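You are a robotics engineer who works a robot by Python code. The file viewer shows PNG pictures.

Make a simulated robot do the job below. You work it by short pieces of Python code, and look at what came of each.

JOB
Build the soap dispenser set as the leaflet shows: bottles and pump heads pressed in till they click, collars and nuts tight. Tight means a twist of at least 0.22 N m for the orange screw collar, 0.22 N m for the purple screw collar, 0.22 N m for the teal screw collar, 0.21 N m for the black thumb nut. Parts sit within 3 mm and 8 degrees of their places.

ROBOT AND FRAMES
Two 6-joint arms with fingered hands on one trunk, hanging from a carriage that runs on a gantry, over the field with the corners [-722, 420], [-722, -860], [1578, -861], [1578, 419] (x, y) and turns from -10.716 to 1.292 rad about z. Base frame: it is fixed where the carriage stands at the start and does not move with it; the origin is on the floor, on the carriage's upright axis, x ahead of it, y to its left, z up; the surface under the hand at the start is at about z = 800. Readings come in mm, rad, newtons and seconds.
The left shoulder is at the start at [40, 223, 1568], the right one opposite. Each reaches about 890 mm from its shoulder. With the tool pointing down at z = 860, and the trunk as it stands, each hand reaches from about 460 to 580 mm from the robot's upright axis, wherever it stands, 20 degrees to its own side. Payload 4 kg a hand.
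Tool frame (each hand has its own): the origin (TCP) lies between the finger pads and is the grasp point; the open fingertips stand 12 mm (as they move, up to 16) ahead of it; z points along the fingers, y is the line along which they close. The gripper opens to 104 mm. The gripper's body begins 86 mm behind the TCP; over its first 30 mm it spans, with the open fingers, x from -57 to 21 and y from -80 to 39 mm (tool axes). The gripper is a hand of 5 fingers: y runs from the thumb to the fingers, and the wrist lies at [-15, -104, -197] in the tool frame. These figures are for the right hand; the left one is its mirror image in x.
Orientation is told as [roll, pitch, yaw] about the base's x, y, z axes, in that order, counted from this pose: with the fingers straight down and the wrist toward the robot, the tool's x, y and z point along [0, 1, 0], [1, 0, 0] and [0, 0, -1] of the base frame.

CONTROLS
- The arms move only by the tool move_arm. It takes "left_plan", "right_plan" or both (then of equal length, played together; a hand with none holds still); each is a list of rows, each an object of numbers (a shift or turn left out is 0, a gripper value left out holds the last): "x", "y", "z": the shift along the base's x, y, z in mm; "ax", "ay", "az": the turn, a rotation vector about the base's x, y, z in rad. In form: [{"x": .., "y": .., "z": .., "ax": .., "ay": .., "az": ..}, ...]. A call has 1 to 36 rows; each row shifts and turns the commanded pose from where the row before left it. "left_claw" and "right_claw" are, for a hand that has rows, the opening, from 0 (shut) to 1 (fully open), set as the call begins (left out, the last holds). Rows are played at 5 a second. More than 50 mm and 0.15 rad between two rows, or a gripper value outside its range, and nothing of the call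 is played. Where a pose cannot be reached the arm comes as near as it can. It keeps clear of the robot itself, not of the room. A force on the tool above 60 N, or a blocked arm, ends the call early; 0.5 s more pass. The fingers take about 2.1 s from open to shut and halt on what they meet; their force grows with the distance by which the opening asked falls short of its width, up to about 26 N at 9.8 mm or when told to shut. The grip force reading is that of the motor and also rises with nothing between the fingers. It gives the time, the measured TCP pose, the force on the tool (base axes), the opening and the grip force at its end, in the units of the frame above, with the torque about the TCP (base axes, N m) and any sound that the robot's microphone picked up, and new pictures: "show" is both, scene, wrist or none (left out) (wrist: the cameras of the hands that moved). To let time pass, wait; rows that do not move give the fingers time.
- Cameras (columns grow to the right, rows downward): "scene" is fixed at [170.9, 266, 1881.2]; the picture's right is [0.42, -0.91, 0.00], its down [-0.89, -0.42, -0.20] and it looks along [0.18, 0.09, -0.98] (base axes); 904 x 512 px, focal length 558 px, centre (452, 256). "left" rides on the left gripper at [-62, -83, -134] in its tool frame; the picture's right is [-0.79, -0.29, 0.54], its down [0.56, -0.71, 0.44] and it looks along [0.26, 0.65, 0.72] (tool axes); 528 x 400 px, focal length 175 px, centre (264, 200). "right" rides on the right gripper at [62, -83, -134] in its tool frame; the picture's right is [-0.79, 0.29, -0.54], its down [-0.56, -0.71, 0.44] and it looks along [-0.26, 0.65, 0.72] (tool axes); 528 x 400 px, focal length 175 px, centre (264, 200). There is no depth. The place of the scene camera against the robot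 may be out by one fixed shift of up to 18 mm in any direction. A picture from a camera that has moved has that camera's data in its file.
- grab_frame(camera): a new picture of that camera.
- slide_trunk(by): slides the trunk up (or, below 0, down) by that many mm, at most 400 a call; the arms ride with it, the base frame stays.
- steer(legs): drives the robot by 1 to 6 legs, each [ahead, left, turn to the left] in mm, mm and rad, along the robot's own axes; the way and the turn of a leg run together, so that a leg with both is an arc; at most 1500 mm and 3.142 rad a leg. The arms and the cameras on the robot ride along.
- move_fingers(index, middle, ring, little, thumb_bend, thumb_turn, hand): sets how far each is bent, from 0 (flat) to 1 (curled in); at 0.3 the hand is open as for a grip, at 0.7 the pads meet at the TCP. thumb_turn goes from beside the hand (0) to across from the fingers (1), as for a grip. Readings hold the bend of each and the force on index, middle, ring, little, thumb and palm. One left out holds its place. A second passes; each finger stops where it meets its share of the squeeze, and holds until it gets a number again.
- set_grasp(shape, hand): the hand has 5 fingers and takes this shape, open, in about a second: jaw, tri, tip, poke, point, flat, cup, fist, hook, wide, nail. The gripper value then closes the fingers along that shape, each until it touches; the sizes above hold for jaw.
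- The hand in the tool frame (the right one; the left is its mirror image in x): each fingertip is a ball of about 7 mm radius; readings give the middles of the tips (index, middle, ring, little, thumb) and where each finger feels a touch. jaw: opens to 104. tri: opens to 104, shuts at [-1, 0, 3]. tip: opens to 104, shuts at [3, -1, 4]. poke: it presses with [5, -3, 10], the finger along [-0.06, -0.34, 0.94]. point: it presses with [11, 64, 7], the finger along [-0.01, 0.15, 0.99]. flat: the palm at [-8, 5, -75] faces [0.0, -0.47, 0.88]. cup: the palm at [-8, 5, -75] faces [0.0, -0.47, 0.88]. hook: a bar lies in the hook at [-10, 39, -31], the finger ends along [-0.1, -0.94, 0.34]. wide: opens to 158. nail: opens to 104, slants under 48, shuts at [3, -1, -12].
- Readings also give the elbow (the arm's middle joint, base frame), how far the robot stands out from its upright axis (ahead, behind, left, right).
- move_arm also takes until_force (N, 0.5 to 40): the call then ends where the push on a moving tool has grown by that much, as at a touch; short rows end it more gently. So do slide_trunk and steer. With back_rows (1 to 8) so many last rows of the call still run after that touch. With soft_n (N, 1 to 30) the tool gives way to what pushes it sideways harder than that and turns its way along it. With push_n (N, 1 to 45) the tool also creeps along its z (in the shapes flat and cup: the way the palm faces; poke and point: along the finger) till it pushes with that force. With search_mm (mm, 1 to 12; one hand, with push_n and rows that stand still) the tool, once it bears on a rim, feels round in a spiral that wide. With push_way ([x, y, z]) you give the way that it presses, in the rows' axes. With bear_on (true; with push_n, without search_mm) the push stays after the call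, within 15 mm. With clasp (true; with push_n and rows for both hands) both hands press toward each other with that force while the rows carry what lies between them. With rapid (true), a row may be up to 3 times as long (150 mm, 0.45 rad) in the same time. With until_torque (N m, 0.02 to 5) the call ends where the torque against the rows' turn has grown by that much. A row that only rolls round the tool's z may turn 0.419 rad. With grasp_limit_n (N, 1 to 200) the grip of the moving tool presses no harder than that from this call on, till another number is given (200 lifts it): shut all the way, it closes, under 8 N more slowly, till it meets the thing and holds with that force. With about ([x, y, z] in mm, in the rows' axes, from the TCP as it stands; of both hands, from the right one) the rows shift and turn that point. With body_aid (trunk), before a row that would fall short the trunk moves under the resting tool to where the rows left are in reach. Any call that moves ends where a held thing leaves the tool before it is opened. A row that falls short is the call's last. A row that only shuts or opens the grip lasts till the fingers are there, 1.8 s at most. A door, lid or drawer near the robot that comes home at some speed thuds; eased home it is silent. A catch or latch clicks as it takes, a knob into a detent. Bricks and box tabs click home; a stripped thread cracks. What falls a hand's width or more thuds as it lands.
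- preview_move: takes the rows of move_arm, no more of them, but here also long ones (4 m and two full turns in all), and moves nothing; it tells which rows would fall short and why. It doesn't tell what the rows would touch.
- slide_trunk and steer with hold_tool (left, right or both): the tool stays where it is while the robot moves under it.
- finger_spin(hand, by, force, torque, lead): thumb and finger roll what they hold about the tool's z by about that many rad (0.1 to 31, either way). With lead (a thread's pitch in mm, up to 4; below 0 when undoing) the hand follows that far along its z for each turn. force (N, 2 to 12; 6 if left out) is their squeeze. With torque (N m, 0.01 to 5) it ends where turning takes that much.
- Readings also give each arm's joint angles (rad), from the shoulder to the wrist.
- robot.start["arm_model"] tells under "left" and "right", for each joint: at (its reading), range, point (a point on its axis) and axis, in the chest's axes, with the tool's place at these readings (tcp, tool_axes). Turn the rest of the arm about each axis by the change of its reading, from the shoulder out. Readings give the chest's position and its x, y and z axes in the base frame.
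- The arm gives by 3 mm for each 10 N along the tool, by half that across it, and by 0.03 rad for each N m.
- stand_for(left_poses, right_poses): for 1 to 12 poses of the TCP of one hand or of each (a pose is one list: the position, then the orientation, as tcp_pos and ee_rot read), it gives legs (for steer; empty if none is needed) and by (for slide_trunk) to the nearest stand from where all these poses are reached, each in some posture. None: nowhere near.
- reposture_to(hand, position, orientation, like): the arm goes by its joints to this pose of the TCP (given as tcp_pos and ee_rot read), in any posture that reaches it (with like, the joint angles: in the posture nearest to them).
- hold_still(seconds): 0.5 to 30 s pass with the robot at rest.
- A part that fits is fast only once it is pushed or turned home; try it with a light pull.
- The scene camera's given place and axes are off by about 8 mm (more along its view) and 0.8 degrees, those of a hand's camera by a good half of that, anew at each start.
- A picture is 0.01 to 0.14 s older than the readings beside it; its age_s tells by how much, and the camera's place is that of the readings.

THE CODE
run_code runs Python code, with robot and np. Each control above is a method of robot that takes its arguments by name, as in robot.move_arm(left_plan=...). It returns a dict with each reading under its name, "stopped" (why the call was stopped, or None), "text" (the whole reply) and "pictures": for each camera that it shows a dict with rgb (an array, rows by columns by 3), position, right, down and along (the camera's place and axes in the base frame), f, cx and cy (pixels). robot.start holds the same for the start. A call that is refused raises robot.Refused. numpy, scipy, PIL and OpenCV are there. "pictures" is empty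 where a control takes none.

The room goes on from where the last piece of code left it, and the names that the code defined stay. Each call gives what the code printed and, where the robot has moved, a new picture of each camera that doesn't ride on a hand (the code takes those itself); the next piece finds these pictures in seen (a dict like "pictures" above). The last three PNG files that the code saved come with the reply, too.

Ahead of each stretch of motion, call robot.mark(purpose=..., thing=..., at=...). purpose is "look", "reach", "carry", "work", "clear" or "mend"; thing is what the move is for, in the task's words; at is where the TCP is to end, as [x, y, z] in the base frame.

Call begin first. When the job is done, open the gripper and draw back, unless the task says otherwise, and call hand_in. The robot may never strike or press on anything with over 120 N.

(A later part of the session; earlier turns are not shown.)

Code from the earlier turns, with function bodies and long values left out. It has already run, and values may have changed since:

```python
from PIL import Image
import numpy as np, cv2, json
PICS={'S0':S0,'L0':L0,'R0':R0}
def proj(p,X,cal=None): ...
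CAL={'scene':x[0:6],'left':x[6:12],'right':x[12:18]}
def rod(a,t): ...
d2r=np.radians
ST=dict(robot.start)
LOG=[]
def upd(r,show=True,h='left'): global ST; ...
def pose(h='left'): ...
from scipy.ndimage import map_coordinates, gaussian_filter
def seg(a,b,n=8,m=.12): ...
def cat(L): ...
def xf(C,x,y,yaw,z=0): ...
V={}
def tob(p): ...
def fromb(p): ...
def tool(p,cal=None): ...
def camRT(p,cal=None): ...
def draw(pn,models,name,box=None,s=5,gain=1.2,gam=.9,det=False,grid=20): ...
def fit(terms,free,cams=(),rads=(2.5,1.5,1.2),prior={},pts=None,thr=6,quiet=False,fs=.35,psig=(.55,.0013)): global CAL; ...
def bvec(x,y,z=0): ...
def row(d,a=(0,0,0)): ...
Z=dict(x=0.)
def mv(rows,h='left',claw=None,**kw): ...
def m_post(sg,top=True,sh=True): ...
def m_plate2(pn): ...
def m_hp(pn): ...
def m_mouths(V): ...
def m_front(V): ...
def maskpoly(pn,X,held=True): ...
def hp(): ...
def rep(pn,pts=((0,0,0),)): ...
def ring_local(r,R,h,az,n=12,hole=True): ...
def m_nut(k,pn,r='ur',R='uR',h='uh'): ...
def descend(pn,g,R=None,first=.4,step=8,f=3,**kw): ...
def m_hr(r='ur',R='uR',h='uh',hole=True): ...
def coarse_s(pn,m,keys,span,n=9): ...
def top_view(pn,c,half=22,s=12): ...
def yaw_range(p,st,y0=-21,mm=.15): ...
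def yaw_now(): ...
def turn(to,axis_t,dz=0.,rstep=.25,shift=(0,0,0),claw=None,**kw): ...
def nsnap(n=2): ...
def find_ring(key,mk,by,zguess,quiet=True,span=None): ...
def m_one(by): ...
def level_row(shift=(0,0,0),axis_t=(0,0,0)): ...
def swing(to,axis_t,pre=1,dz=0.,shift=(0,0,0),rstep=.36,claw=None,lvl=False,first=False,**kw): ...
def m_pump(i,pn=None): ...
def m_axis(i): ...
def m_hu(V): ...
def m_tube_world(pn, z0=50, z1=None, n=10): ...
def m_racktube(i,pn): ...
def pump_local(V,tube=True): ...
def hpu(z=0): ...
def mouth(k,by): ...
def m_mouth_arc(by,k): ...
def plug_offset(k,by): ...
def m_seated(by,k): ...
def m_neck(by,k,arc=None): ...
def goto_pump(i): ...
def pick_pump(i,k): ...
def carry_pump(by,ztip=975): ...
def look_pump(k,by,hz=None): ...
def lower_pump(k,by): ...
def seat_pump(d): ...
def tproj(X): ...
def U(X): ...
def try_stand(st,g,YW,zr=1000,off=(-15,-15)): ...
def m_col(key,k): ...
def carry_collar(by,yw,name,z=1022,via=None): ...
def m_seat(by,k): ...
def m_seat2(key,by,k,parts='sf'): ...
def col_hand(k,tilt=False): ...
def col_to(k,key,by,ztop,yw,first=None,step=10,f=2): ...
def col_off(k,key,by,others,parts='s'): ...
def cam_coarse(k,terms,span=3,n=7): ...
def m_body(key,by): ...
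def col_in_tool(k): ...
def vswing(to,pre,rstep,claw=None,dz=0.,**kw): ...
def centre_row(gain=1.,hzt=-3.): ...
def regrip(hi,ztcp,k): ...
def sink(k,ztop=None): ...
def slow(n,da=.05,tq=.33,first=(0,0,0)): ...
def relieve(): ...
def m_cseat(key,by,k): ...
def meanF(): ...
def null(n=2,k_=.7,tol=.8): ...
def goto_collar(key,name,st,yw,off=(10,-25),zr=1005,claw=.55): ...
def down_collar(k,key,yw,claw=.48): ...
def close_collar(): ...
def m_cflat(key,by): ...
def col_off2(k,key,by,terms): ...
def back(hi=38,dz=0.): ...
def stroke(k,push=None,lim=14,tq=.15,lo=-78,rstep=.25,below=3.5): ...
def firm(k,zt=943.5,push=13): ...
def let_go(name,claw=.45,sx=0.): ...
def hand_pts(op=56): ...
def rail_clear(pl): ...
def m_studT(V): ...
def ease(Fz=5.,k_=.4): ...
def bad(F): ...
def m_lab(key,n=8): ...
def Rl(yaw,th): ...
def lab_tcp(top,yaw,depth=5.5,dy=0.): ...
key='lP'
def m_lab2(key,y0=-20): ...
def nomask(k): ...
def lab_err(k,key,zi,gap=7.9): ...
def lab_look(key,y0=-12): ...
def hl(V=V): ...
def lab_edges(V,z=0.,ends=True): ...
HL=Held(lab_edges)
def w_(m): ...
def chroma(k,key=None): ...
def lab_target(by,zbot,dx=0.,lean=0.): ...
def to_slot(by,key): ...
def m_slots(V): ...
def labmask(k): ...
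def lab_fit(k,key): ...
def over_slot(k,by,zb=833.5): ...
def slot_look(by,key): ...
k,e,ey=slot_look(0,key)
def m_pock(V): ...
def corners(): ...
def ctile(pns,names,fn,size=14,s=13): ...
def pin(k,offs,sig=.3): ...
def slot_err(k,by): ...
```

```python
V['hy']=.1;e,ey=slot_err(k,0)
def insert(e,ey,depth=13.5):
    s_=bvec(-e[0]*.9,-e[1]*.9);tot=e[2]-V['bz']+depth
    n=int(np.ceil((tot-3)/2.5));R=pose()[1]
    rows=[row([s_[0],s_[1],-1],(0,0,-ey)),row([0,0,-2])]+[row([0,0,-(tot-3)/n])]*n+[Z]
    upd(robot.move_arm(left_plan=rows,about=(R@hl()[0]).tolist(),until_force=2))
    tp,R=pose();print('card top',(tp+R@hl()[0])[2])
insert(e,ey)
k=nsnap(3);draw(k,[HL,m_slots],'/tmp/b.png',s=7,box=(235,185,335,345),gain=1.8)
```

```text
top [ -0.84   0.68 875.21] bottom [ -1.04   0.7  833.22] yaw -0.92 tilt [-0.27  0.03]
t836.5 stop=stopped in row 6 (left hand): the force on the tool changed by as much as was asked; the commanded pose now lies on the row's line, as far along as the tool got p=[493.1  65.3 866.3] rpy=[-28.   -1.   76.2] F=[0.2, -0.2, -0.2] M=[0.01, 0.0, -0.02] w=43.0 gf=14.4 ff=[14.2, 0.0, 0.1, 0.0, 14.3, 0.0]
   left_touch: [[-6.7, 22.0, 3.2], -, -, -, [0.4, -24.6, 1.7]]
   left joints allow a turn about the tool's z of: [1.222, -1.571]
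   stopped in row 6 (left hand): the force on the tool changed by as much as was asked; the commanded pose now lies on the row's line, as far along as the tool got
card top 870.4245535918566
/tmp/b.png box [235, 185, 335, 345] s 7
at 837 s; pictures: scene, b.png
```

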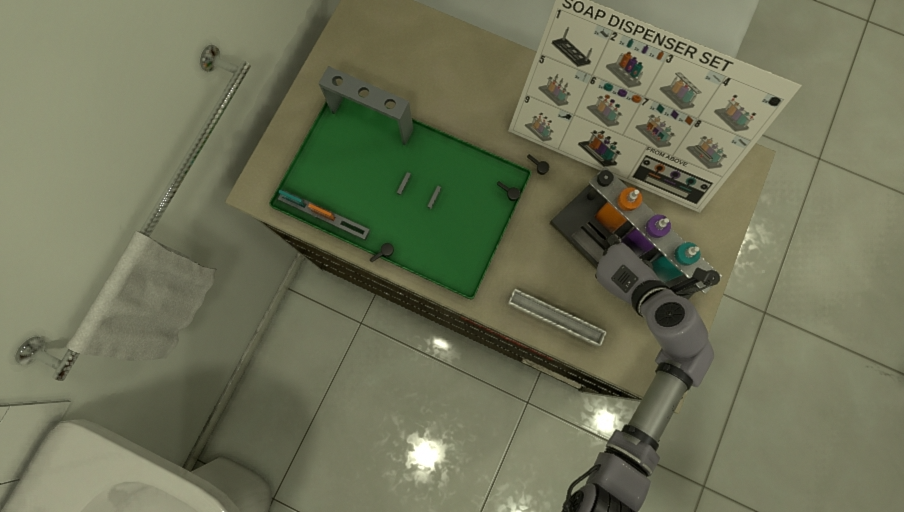

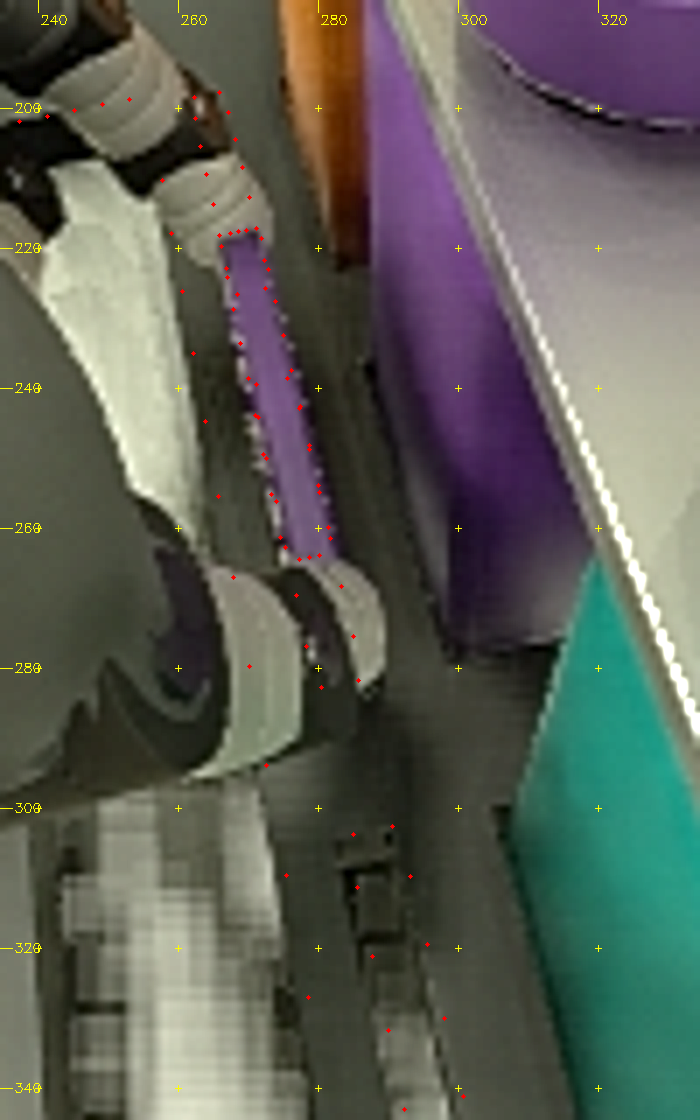

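```python
V['lH']=44.
def auto_pin(k,ref,names,half=6,rng=3.5):
    "match ortho patches round base corners between picture k and a pinned picture"
    C=corners();offs={};g=np.arange(-half,half+.01,.5);Xg,Yg=np.meshgrid(g,g)
    def patch(pn,c,dx=0,dy=0):
        X=c+np.stack([Xg+dx,Yg+dy,0*Xg],-1)@rod([0,0,1],d2r(V['bw'])).T;m=proj(PICS[pn],X)
        a=map_coordinates(np.log(PICS[pn]['f32'].mean(-1)+12),[m[...,1],m[...,0]],order=3,mode='nearest');a=a-gaussian_filter(a,5);return a/np.linalg.norm(a)
    for nm in names:
        u=proj(PICS[k],C[nm])
        if not(8<u[0]<520 and 8<u[1]<394): continue
        A=patch(ref,C[nm]);best=max(((patch(k,C[nm],dx,dy)*A).sum(),dx,dy) for dx in np.arange(-rng,rng+.01,.5) for dy in np.arange(-rng,rng+.01,.5))
        best=max(((patch(k,C[nm],dx,dy)*A).sum(),dx,dy) for dx in best[1]+np.arange(-.4,.41,.1) for dy in best[2]+np.arange(-.4,.41,.1))
        print('  ',nm,np.round(best,2),end='')
        if best[0]>.55: offs[nm]=proj(PICS[k],C[nm]+bvec(best[1],best[2]))-u
    print();pin(k,offs)
KR='L145'
auto_pin(k,KR,['pkPf','pkPn','pkTf','pkTn','slTFf','slTBn','trBn','trFn'],half=4)
lab_fit(k,key);V['hy']=.1
e,ey=slot_err(k,0)
ctile([KR,k],['pkPf','pkTf','pkTn','slTFf','slTBn','trBn'],'/tmp/a.png')
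draw(k,[HL],'/tmp/b.png',s=13,box=(250,205,300,275),gain=1.6)
```

```text
pkPf [ 0.86 -1.5   0.5 ]   pkPn [ 0.84 -1.5   0.2 ]   pkTf [ 0.96 -1.3  -0.2 ]   pkTn [ 0.87 -1.4  -0.8 ]   slTFf [ 0.41 -3.4   0.8 ]   slTBn [ 0.9 -1.3 -0.7]   trBn [ 0.93 -1.4  -0.9 ]
L146 [ 1.68 -0.   -1.9 ] [ 0.   -0.   -0.04] sd [0.15 0.1  0.43]

[ 0.13  0.    0.25  0.21  0.01  0.04  0.15 -0.15 -0.11  0.14 -0.26 -0.16]
hx=-0.62(0.13), hrz=0.29(0.56)
L146:18:0.12
hy=-0.41(0.37)
L146:4:0.19
top [  0.17   0.71 868.66] bottom [ -0.05   0.75 824.66] yaw 0.86 tilt [-0.29  0.06]
/tmp/b.png box [250, 205, 300, 275] s 13
at 837 s; pictures: a.png, b.png
```

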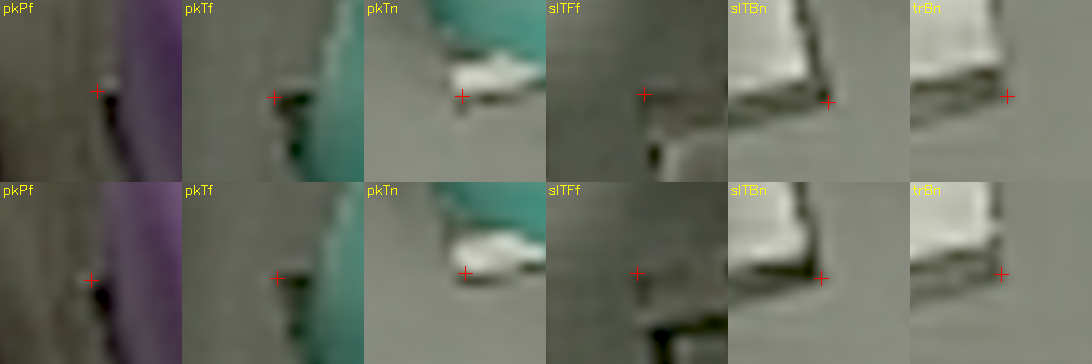

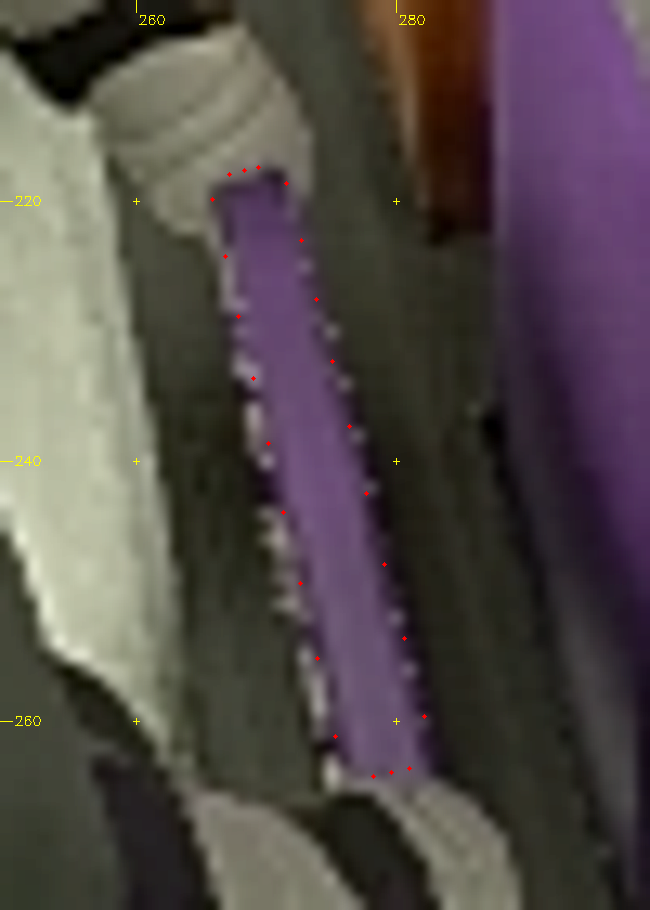

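```python
def sweep(dx,n=4,first=None,push=1.5):
    R=pose()[1];rows=([first] if first else [])+[row(bvec(dx/n,0))]*n+[Z]
    upd(robot.move_arm(left_plan=rows,about=(R@hl()[0]).tolist(),push_n=push,push_way=[0,0,-1]))
    tp,R=pose();print('card top',(tp+R@hl()[0])[2])
sweep(-1.6,first=row(bvec(0,-.5),(0,0,-d2r(.7))))
k=nsnap(3)
auto_pin(k,KR,['pkPf','pkPn','pkTf','pkTn','slTBn','trBn','trFn'],half=4)
lab_fit(k,key);V['hy']=.1
e,ey=slot_err(k,0)
draw(k,[HL],'/tmp/b.png',s=13,box=(250,205,300,275),gain=1.6)
```

```text
t837.9 stop=None p=[492.1  65.4 865.3] rpy=[-28.   -1.   75.7] F=[0.3, -0.8, 2.1] M=[0.06, 0.0, 0.02] w=43.0 gf=14.3 ff=[14.1, 0.1, 0.1, 0.0, 14.2, 0.0]
   left_touch: [[-7.4, 21.9, 2.7], -, -, -, [0.3, -25.4, 3.3]]
   left joints allow a turn about the tool's z of: [1.047, -1.571]
card top 869.4228284036177
   pkPf [ 0.93 -0.6   0.4 ]   pkPn [ 0.72 -0.8  -0.3 ]   pkTf [ 0.92 -0.5  -0.2 ]   pkTn [ 0.85 -0.3  -0.5 ]   slTBn [ 0.93 -0.8  -0.5 ]   trBn [ 0.96 -0.6  -0.6 ]
L147 [ 0.82  0.16 -1.06] [ 0.   -0.   -0.03] sd [0.15 0.1  0.43]

[ 0.07  0.17  0.19 -0.23 -0.03  0.05 -0.28  0.11  0.28 -0.01 -0.14 -0.07]
hx=-0.60(0.13), hrz=0.46(0.54)
L147:18:0.19
hy=0.01(0.30)
L147:5:0.18
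top [ -1.21   0.57 868.52] bottom [ -1.42   0.68 824.53] yaw 0.15 tilt [-0.27  0.15]
/tmp/b.png box [250, 205, 300, 275] s 13
at 838 s; pictures: scene, b.png
```

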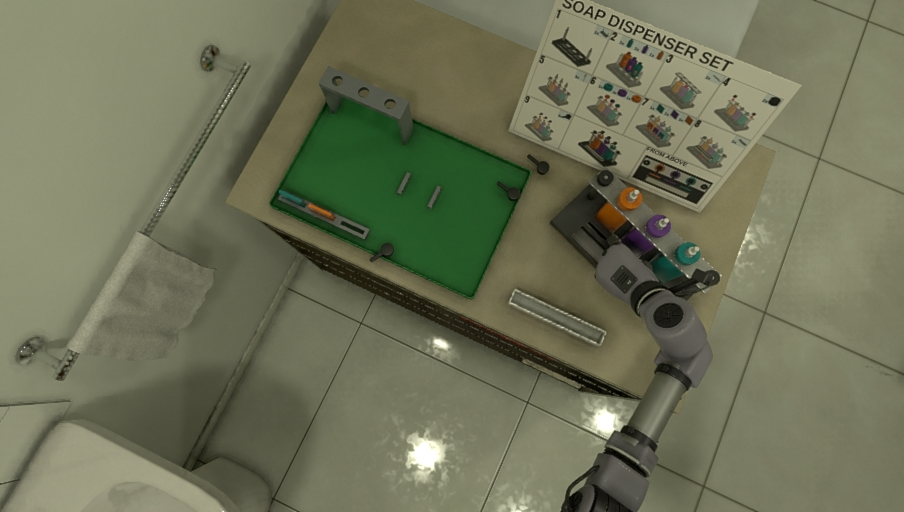

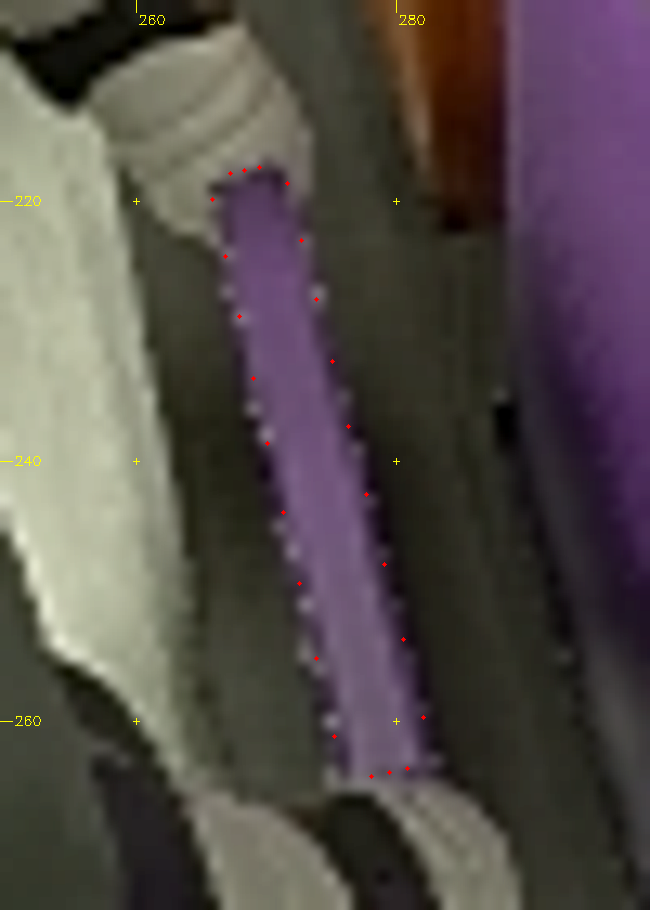

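```python
import inspect
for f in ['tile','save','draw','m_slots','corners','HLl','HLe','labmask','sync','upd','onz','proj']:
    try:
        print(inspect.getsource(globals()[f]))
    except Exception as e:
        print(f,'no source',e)
print(k, pose(), ST.get('left_force'), {a:V[a] for a in V if a.startswith('h') or a in('lH','lw','lt','sx','bz')})
k=nsnap(4)
im=Image.fromarray(PICS[k]['rgb']).resize((1584,1200),Image.LANCZOS);im.save('a.png')
```

```text
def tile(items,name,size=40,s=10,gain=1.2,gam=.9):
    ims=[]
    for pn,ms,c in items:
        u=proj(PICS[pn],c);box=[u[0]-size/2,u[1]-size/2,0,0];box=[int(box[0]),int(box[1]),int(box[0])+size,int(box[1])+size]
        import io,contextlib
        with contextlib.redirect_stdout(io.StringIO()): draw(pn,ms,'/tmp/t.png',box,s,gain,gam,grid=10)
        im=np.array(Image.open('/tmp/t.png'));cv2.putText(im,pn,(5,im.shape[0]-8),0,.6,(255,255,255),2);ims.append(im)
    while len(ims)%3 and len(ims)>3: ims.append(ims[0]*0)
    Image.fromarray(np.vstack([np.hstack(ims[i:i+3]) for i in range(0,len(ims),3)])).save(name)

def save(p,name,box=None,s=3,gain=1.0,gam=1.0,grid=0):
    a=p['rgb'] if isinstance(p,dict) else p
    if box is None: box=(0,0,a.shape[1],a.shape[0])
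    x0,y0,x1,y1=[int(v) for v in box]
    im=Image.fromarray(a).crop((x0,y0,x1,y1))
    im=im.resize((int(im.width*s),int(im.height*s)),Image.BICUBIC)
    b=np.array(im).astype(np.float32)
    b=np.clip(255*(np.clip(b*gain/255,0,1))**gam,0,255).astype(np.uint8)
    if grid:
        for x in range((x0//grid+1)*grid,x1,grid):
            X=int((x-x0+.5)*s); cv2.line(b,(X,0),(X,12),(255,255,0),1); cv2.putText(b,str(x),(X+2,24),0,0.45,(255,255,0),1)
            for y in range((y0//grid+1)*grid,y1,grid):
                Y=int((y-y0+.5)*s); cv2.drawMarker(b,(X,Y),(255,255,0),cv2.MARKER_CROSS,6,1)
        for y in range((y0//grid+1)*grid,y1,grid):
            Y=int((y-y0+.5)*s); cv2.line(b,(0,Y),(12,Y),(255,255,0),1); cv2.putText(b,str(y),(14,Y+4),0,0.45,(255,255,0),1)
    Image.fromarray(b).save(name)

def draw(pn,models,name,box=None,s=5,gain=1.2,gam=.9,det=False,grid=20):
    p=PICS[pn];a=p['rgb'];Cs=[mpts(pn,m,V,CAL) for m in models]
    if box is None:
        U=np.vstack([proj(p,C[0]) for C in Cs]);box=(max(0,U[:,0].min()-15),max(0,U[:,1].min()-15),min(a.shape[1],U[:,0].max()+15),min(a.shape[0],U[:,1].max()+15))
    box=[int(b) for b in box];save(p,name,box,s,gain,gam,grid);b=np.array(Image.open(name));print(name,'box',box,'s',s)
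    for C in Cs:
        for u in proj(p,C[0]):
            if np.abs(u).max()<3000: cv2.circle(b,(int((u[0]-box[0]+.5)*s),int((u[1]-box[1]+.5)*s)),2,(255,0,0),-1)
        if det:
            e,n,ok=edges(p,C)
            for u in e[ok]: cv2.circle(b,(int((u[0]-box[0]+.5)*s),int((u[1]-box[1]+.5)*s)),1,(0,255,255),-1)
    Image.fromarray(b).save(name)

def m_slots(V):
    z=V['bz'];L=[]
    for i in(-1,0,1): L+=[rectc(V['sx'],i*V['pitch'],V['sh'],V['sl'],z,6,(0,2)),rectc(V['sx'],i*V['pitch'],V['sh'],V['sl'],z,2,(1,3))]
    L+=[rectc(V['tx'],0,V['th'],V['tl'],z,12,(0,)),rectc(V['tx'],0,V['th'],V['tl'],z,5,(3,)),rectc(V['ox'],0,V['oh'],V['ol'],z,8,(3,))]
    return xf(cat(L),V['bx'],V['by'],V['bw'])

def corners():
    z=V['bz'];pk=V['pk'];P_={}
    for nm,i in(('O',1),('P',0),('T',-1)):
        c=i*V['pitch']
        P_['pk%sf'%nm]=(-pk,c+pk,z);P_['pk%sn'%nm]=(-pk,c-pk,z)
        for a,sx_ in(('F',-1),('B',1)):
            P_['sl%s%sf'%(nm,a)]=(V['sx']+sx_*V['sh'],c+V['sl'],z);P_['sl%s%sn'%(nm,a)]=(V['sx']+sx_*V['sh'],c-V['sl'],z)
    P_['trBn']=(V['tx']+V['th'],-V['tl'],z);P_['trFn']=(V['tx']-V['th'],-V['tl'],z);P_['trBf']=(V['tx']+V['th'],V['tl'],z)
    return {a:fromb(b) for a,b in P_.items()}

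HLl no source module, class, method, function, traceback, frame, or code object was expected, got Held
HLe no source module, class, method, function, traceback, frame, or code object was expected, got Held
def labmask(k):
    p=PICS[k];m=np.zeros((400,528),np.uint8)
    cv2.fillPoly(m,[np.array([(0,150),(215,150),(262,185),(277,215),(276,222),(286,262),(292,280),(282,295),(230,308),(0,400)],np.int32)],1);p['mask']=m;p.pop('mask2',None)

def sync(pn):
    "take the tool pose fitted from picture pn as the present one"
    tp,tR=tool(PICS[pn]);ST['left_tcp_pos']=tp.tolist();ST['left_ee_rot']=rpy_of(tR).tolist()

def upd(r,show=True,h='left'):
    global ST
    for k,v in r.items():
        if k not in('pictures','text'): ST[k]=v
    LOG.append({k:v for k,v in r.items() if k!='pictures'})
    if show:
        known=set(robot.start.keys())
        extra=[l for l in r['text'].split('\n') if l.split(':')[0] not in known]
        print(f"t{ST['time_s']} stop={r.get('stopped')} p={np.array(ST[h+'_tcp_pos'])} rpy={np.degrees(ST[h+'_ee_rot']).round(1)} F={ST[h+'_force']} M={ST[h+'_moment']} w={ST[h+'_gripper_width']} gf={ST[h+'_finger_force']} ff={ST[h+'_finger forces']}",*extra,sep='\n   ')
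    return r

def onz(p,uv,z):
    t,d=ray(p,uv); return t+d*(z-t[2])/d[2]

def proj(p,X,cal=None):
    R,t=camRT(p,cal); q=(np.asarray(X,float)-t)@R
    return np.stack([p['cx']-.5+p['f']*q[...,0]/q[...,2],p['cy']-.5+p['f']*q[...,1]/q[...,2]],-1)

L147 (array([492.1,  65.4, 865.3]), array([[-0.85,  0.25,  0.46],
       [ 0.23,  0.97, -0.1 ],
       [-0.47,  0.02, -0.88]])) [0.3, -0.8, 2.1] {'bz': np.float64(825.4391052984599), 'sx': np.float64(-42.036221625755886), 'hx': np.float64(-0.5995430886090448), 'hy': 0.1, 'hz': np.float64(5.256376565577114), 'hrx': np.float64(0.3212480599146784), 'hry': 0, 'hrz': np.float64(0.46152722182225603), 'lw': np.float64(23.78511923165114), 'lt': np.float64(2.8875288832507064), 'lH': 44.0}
at 838 s; pictures: a.png
```

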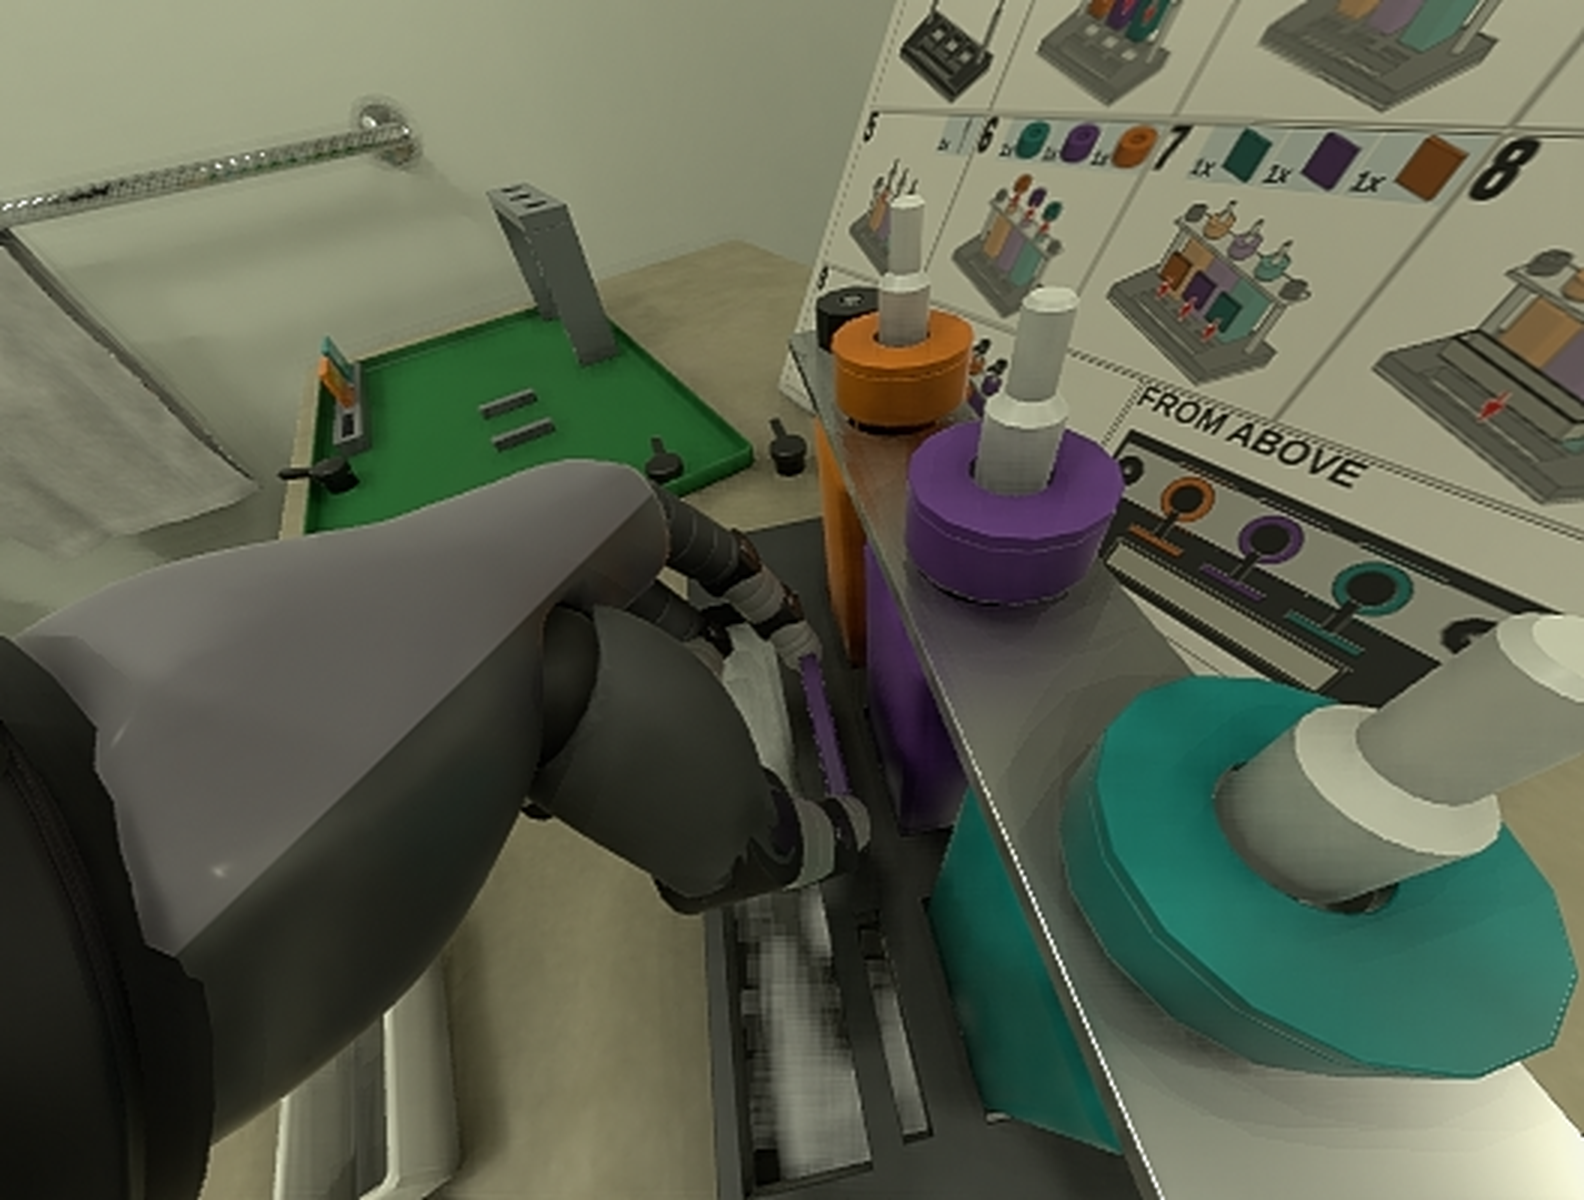

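```python
ims=[]
for pn in ['L144','L145','L146','L147',k]:
    a=PICS[pn]['f32'][205:325,252:307]
    im=cv2.resize(a,None,fx=7,fy=7,interpolation=cv2.INTER_CUBIC);im=(255*np.clip(im/130,0,1)**.6).astype(np.uint8).copy()
    cv2.putText(im,pn,(2,16),0,.6,(255,255,0),1);ims.append(im)
Image.fromarray(np.hstack(ims)).save('a.png')
for pn in ['L144','L145','L146','L147']:
    print(pn,end=' ');slot_err(pn,0)
    c,_=camRT(PICS[pn])[1],0;print('   cam in base',tob(c)-[V['sx'],0,0])
for l in LOG[-8:]: print(l.get('time_s'),l.get('stopped'),l['left_tcp_pos'],l['left_force'],l['left_moment'],l['left_finger forces'])
```

```text
L144 top [-49.52   8.74 900.15] bottom [-49.36   8.48 856.15] yaw 0.21 tilt [ 0.21 -0.34]
   cam in base [ -56.4   -69.51 1041.91]
L145 top [ -0.67   0.68 875.21] bottom [ -0.88   0.7  831.21] yaw 0.14 tilt [-0.27  0.03]
   cam in base [  -6.49  -78.48 1016.53]
L146 top [  0.15   0.71 868.66] bottom [ -0.07   0.75 824.66] yaw 0.69 tilt [-0.29  0.06]
   cam in base [  -4.84  -78.57 1009.93]
L147 top [ -1.21   0.57 868.52] bottom [ -1.42   0.68 824.53] yaw 0.15 tilt [-0.27  0.15]
   cam in base [  -7.    -78.88 1009.67]
825.3 None [322.3, 563.3, 856.0] [0.5, -0.2, 0.1] [0.01, 0.01, 0.01] [0.0, 0.0, 0.1, 0.0, 0.0, 0.0]
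826.4 None [321.3, 562.6, 844.8] [0.3, -0.1, 0.4] [0.01, -0.01, 0.01] [0.0, 0.0, 0.0, 0.0, 0.0, 0.0]
827.9 None [322.6, 564.1, 845.7] [-1.0, 1.3, -0.4] [0.03, -0.05, 0.04] [12.6, 0.0, 0.0, 0.1, 12.6, 0.0]
830.5 None [321.9, 564.7, 897.2] [0.3, -0.2, -0.1] [0.01, 0.0, -0.03] [13.0, 0.0, 0.0, 0.0, 13.0, 0.0]
832.8 None [449.3, 92.5, 895.3] [0.8, 0.3, 0.3] [0.03, 0.03, 0.0] [12.7, 0.0, 0.0, 0.1, 12.8, 0.1]
834.9 None [491.6, 67.0, 871.9] [-0.7, -0.1, 0.6] [-0.03, 0.0, 0.0] [12.7, 0.0, 0.0, 0.0, 12.7, 0.0]
836.5 stopped in row 6 (left hand): the force on the tool changed by as much as was asked; the commanded pose now lies on the row's line, as far along as the tool got [493.1, 65.3, 866.3] [0.2, -0.2, -0.2] [0.01, 0.0, -0.02] [14.2, 0.0, 0.1, 0.0, 14.3, 0.0]
837.9 None [492.1, 65.4, 865.3] [0.3, -0.8, 2.1] [0.06, 0.0, 0.02] [14.1, 0.1, 0.1, 0.0, 14.2, 0.0]
at 838 s; pictures: a.png
```

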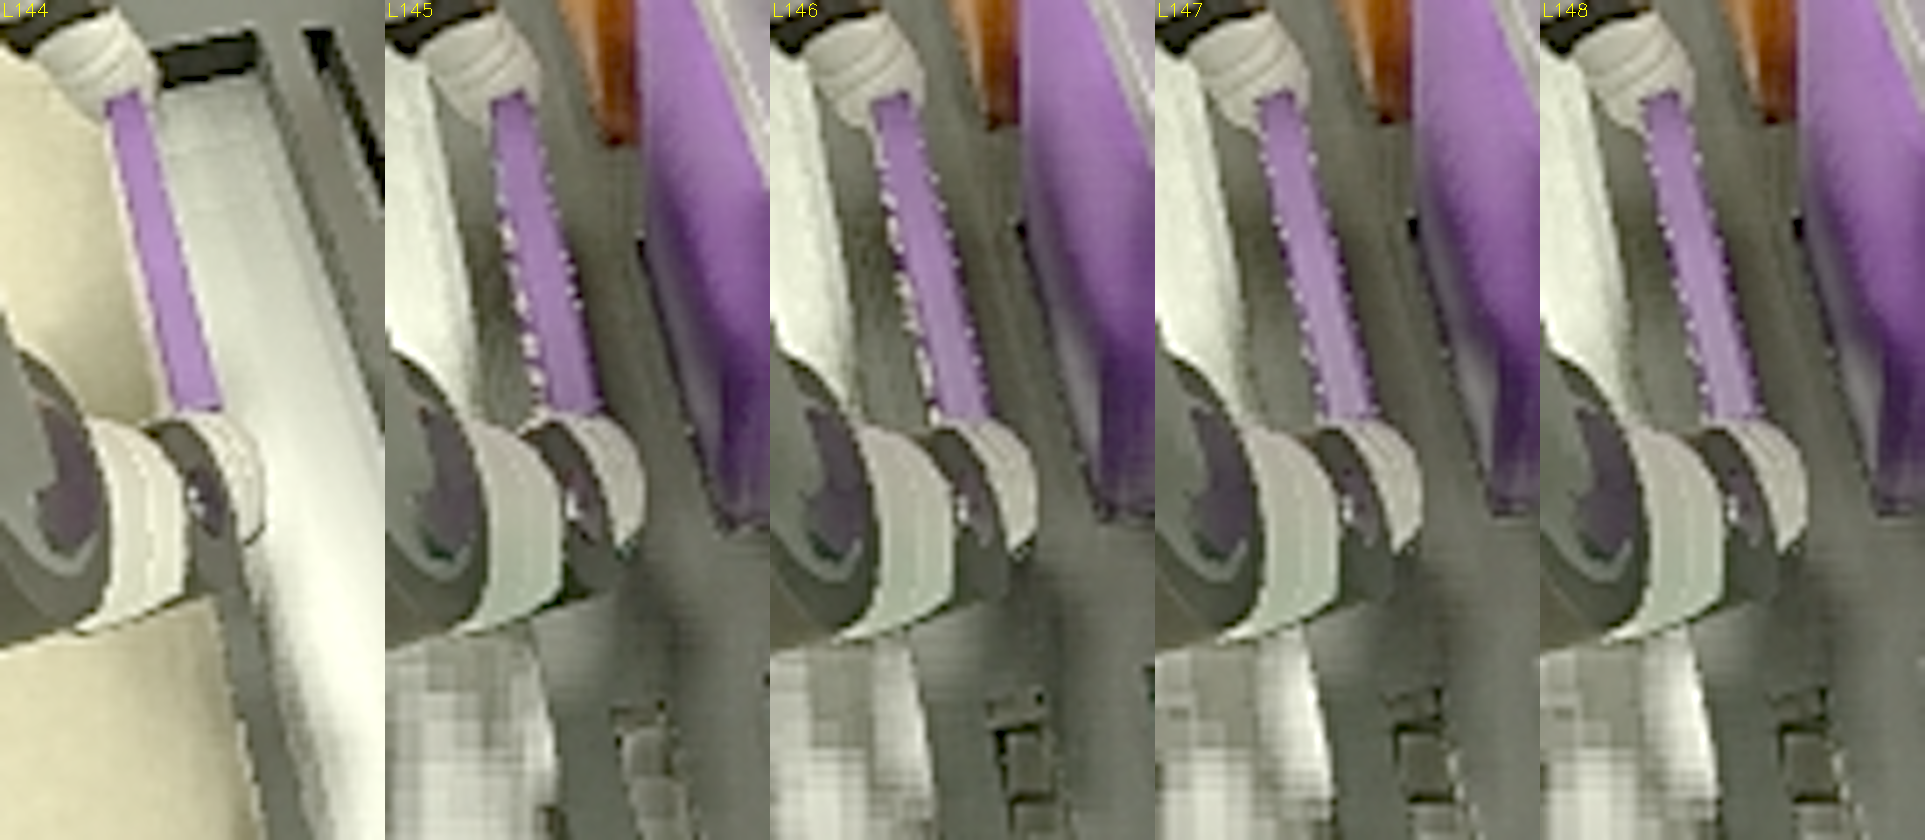

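```python
def foot():
    tp,R=pose();b,Rr=hl();return R@(b+Rr@[0,0,V['lH']])
def ctop():
    tp,R=pose();return tp+R@hl()[0]
V['lH']=43.3
robot.mark(purpose='mend',thing='purple label card',at=(pose()[0]+[0,0,-10]).tolist())
s=bvec(-.35,0);th=bvec(1,0)*d2r(3.)
mv([row([0,0,2]),row([s[0],s[1],2],th),Z],about=foot().tolist())
k=nsnap(3);labmask(k)
auto_pin(k,KR,['pkOf','pkOn','pkPf','pkPn','pkTf','pkTn','slTFf','slTBf','slTFn','slTBn','trBn','trFn'],half=4)
slot_err(k,0)
```

```text
t838.9 stop=None p=[490.6  65.6 869.2] rpy=[-28.6  -3.6  75.7] F=[0.1, 0.1, -0.4] M=[0.02, 0.0, -0.03] w=43.0 gf=14.1 ff=[14.1, 0.0, 0.0, 0.0, 14.0, 0.0]
   left_touch: [[-7.1, 22.0, 3.2], -, -, -, [-0.2, -24.2, 2.6]]
   left joints allow a turn about the tool's z of: [1.047, -1.571]
   pkOf [ 0.84 -0.1   2.8 ]   pkOn [ 0.88 -0.3   2.  ]   pkPf [ 0.91 -0.4   1.7 ]   pkPn [ 0.8 -0.4  1.1]   pkTf [ 0.68 -0.2   1.5 ]   pkTn [ 0.75 -0.2   0.6 ]   slTFf [ 0.56 -1.8   0.3 ]   slTBf [ 0.47 -2.5  -0.4 ]   slTFn [ 0.78 -0.4   0.2 ]   slTBn [ 0.83 -0.4   0.3 ]   trBn [ 0.87 -0.2  -0.  ]
L149 [ 0.55 -0.57 -2.18] [-0.01  0.01 -0.09] sd [0.12 0.09 0.31]

[-0.26  0.18 -0.12  0.06 -0.04 -0.    0.03 -0.03  0.08  0.74  0.1   0.56  1.13 -0.96 -0.17 -0.12 -0.02  0.03 -0.63 -0.34]
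top [ -2.57  -1.11 871.43] bottom [ -2.57   0.95 828.18] yaw 0.13 tilt [-0.    2.72]
at 839 s; pictures: scene
```

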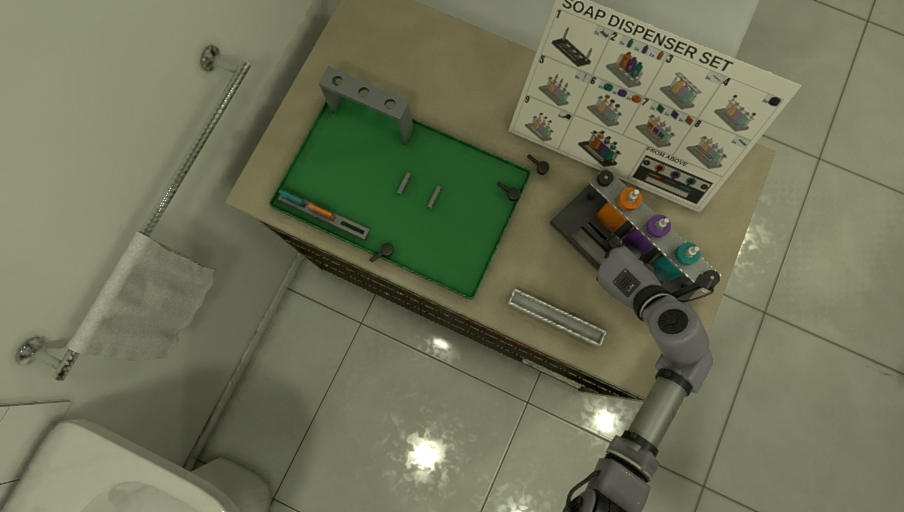

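```python
ims=[]
for pn in ['L145','L147',k]:
    a=PICS[pn]['f32'][205:325,252:307]
    im=cv2.resize(a,None,fx=7,fy=7,interpolation=cv2.INTER_CUBIC);im=(255*np.clip(im/130,0,1)**.6).astype(np.uint8).copy()
    cv2.putText(im,pn,(2,16),0,.6,(255,255,0),1);ims.append(im)
Image.fromarray(np.hstack(ims)).save('a.png')
ctile(['L145','L147',k],['pkOf','pkOn','pkPf','pkPn','pkTf','slTFn','slTBn','trBn'],'b.png')
print(tob(camRT(PICS[k])[1])-[V['sx'],0,0])
```

```text
[  -9.05  -86.8  1008.84]
at 839 s; pictures: a.png, b.png
```

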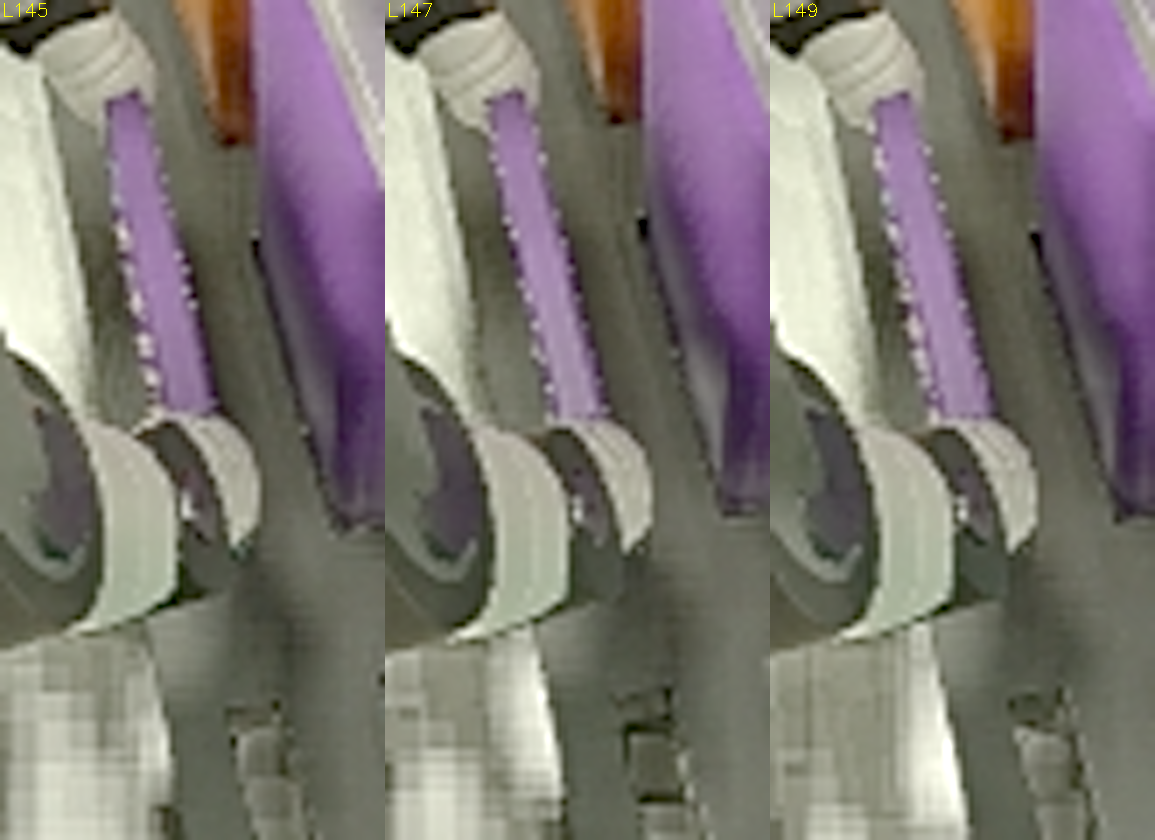

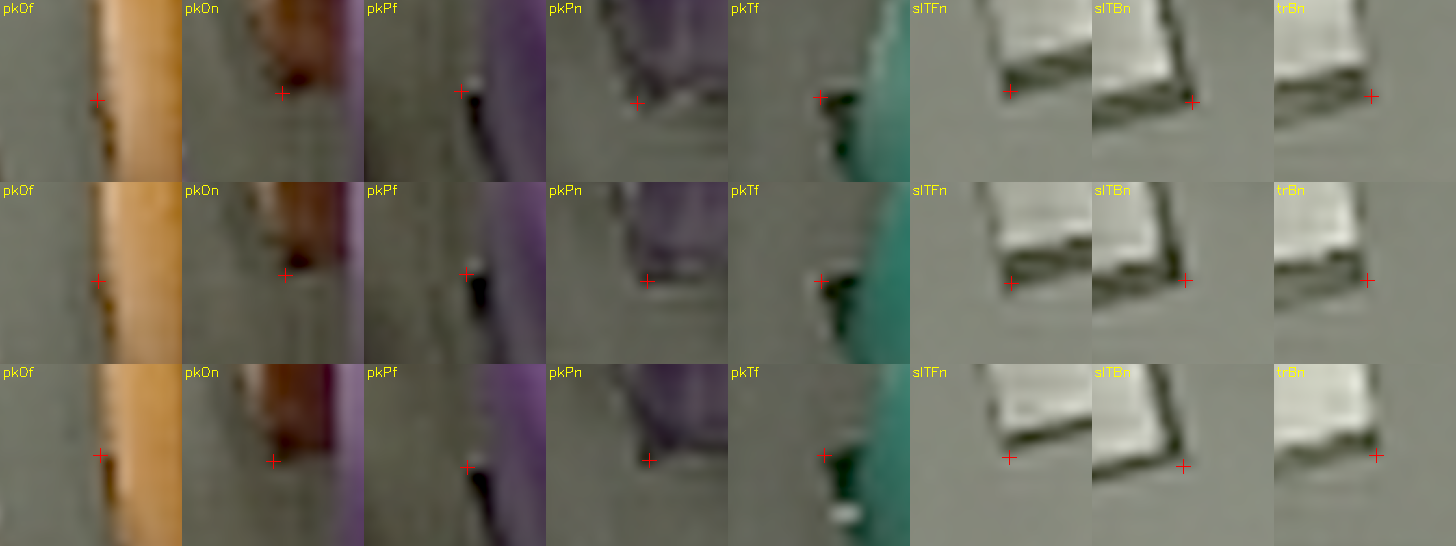

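```python
def ortho(pn,z,xr,yr,s=10,gain=130):
    xs=np.arange(xr[0],xr[1],1/s);ys=np.arange(yr[1],yr[0],-1/s);Xg,Yg=np.meshgrid(xs,ys)
    X=np.array([V['bx'],V['by'],0])+np.stack([Xg,Yg,0*Xg+z],-1)@rod([0,0,1],d2r(V['bw'])).T;m=proj(PICS[pn],X).astype(np.float32)
    return cv2.remap(PICS[pn]['f32'],m[...,0],m[...,1],cv2.INTER_CUBIC),xs,ys
def show_ortho(pns,by,fn,yr=(-100,60),s=6,z=None):
    ims=[]
    for pn in pns:
        a,xs,ys=ortho(pn,z or V['bz'],(-65,-15),(by+yr[0],by+yr[1]),s);im=(255*np.clip(a/140,0,1)**.6).astype(np.uint8).copy()
        for i in(-1,0,1):
            for sx_ in(-1,1):
                for yy in np.linspace(-V['sl'],V['sl'],9):
                    cv2.circle(im,(int((V['sx']+sx_*V['sh']+65)*s),int((by+yr[1]-i*V['pitch']-yy)*s)),1,(255,0,0),-1)
        for yy in range(-95,96,8): cv2.circle(im,(int((V['tx']+V['th']+65)*s),int((by+yr[1]-yy)*s)),1,(255,0,0),-1)
        for i in(-1,0,1):
            for yy in np.linspace(-V['pk'],V['pk'],7): cv2.circle(im,(int((-V['pk']+65)*s),int((by+yr[1]-i*V['pitch']-yy)*s)),1,(255,0,0),-1)
        cv2.putText(im,pn,(2,16),0,.6,(255,255,0),1);ims.append(im)
    Image.fromarray(np.hstack(ims)).save(fn)
show_ortho(['L145','L146','L147',k],0,'a.png',yr=(-100,70),s=7)
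for pn in ['L145','L146','L147',k]:
    tp,tR=tool(PICS[pn]);zt=(tp+tR@hl()[0])[2]
    a,xs,ys=ortho(pn,zt,(-52,-32),(-14,20),10)
    c=(a[...,2]-a[...,1]);
    for sl in (slice(0,110),slice(110,220),slice(220,340)):
        pr=c[sl].mean(0);base=(pr[:20].mean()+pr[-20:].mean())/2;h=(pr.max()+base)/2;ii=np.where(pr>h)[0]
        print(pn,'y',ys[sl].mean().round(),'edges',(xs[ii[[0,-1]]]-V['sx']).round(2),'mid',(xs[ii[[0,-1]]].mean()-V['sx']).round(2),end=' | ')
    print()
```

```text
L145 y 15.0 edges [-3.36  2.34] mid -0.51 | L145 y 4.0 edges [-4.06  2.24] mid -0.91 | L145 y -8.0 edges [-4.26  2.14] mid -1.06 | 
L146 y 15.0 edges [-2.76  2.94] mid 0.09 | L146 y 4.0 edges [-2.96  3.24] mid 0.14 | L146 y -8.0 edges [-2.66  3.44] mid 0.39 | 
L147 y 15.0 edges [-4.16  1.74] mid -1.21 | L147 y 4.0 edges [-4.46  1.84] mid -1.31 | L147 y -8.0 edges [-4.36  1.94] mid -1.21 | 
L149 y 15.0 edges [-5.46  0.34] mid -2.56 | L149 y 4.0 edges [-5.86  0.44] mid -2.71 | L149 y -8.0 edges [-5.66  0.64] mid -2.51 |
at 839 s; pictures: a.png
```

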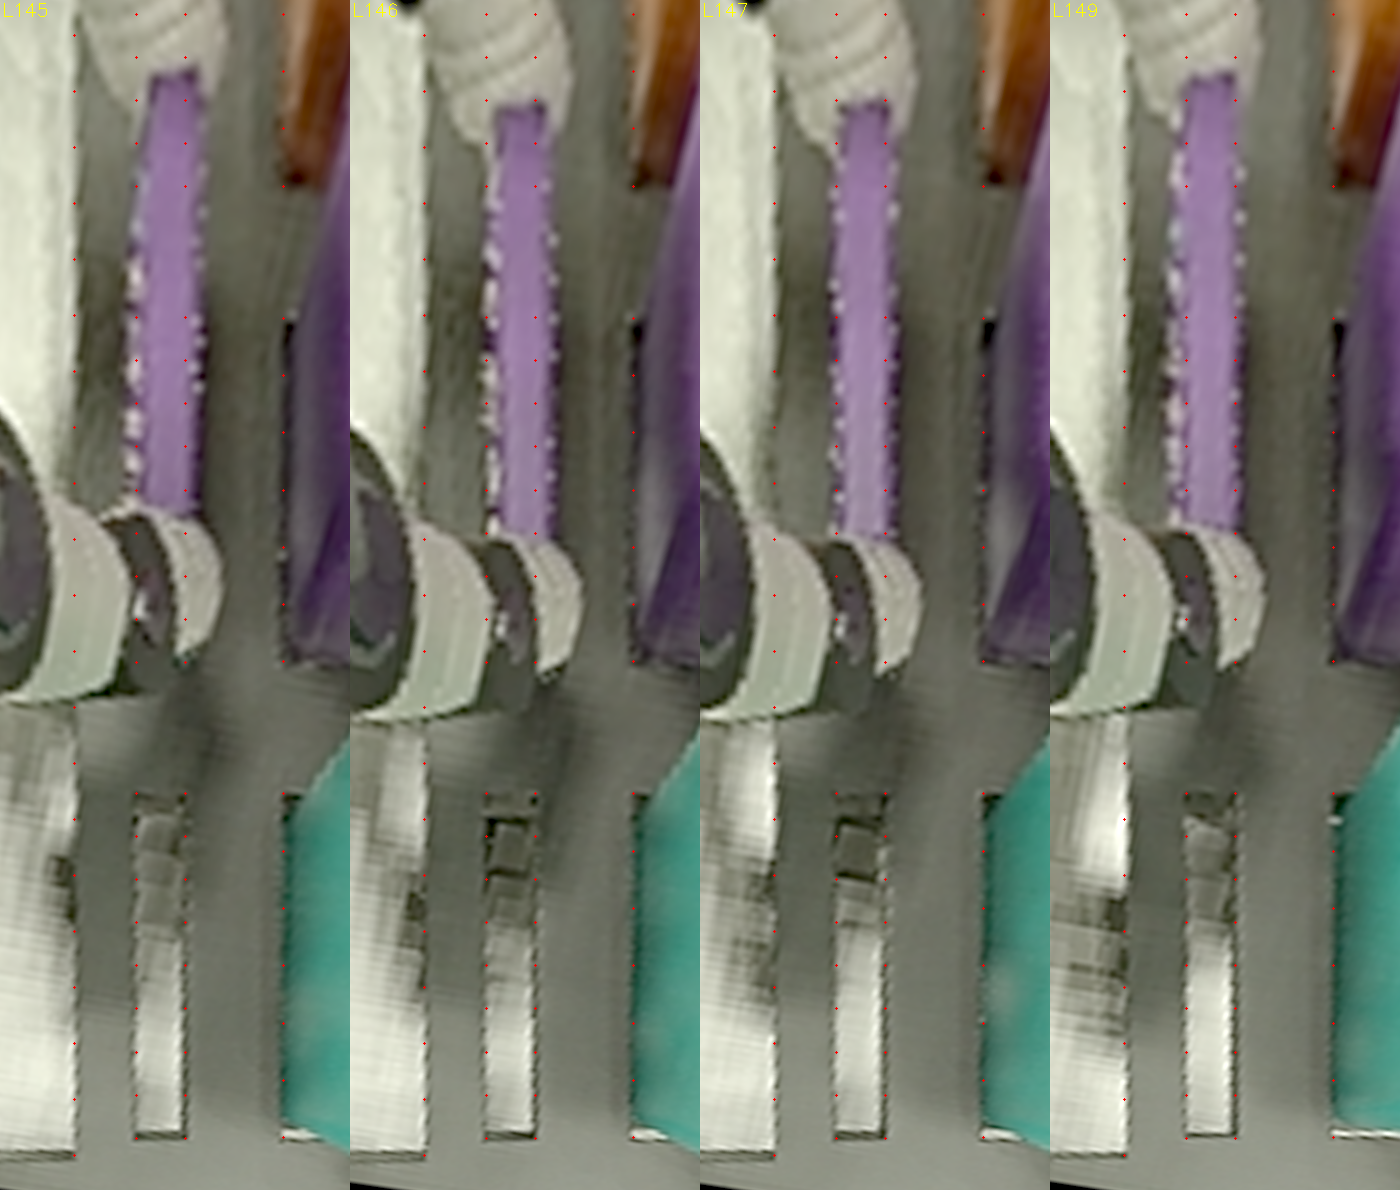

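```python
NMS=['pkOf','pkOn','pkPf','pkPn','pkTf','pkTn','slTFn','slTBn','trBn','trFn']
s=bvec(2.5,0)
mv([row([s[0],s[1],0]),Z])
k=nsnap(3);labmask(k)
auto_pin(k,'L149',NMS,half=4)
slot_err(k,0)
show_ortho(['L146','L149',k],0,'a.png',yr=(-100,70),s=7)
```

```text
t839.7 stop=None p=[493.3  64.3 868.4] rpy=[-28.6  -3.6  75.7] F=[-0.3, 0.9, 0.4] M=[0.01, 0.03, -0.01] w=43.0 gf=13.9 ff=[14.2, 0.0, 0.0, 0.0, 14.1, 0.0]
   left_touch: [[-6.8, 21.3, 3.1], -, -, -, [0.1, -25.0, 2.7]]
   left joints allow a turn about the tool's z of: [1.047, -1.571]
   pkOf [ 0.95 -1.2   2.1 ]   pkOn [ 0.95 -1.    1.2 ]   pkPf [ 0.93 -1.1   0.9 ]   pkPn [ 0.84 -0.6   0.2 ]   pkTf [ 0.83 -0.9   0.1 ]   pkTn [ 0.67 -2.1  -0.5 ]   slTFn [ 0.92 -1.1  -0.7 ]   slTBn [ 0.95 -0.8  -0.7 ]   trBn [ 0.91 -1.2  -0.7 ]
L150 [ 1.42  0.05 -2.17] [-0.04  0.01 -0.  ] sd [0.12 0.1  0.32]

[ 0.17  0.19  0.01  0.11  0.07  0.06 -0.42  0.1  -0.1   0.18  1.45 -0.14 -0.29 -0.13 -0.58 -0.06 -0.28 -0.06]
top [  1.2   -1.84 871.35] bottom [  1.24   0.16 828.1 ] yaw 0.17 tilt [0.05 2.64]
at 840 s; pictures: scene, a.png
```

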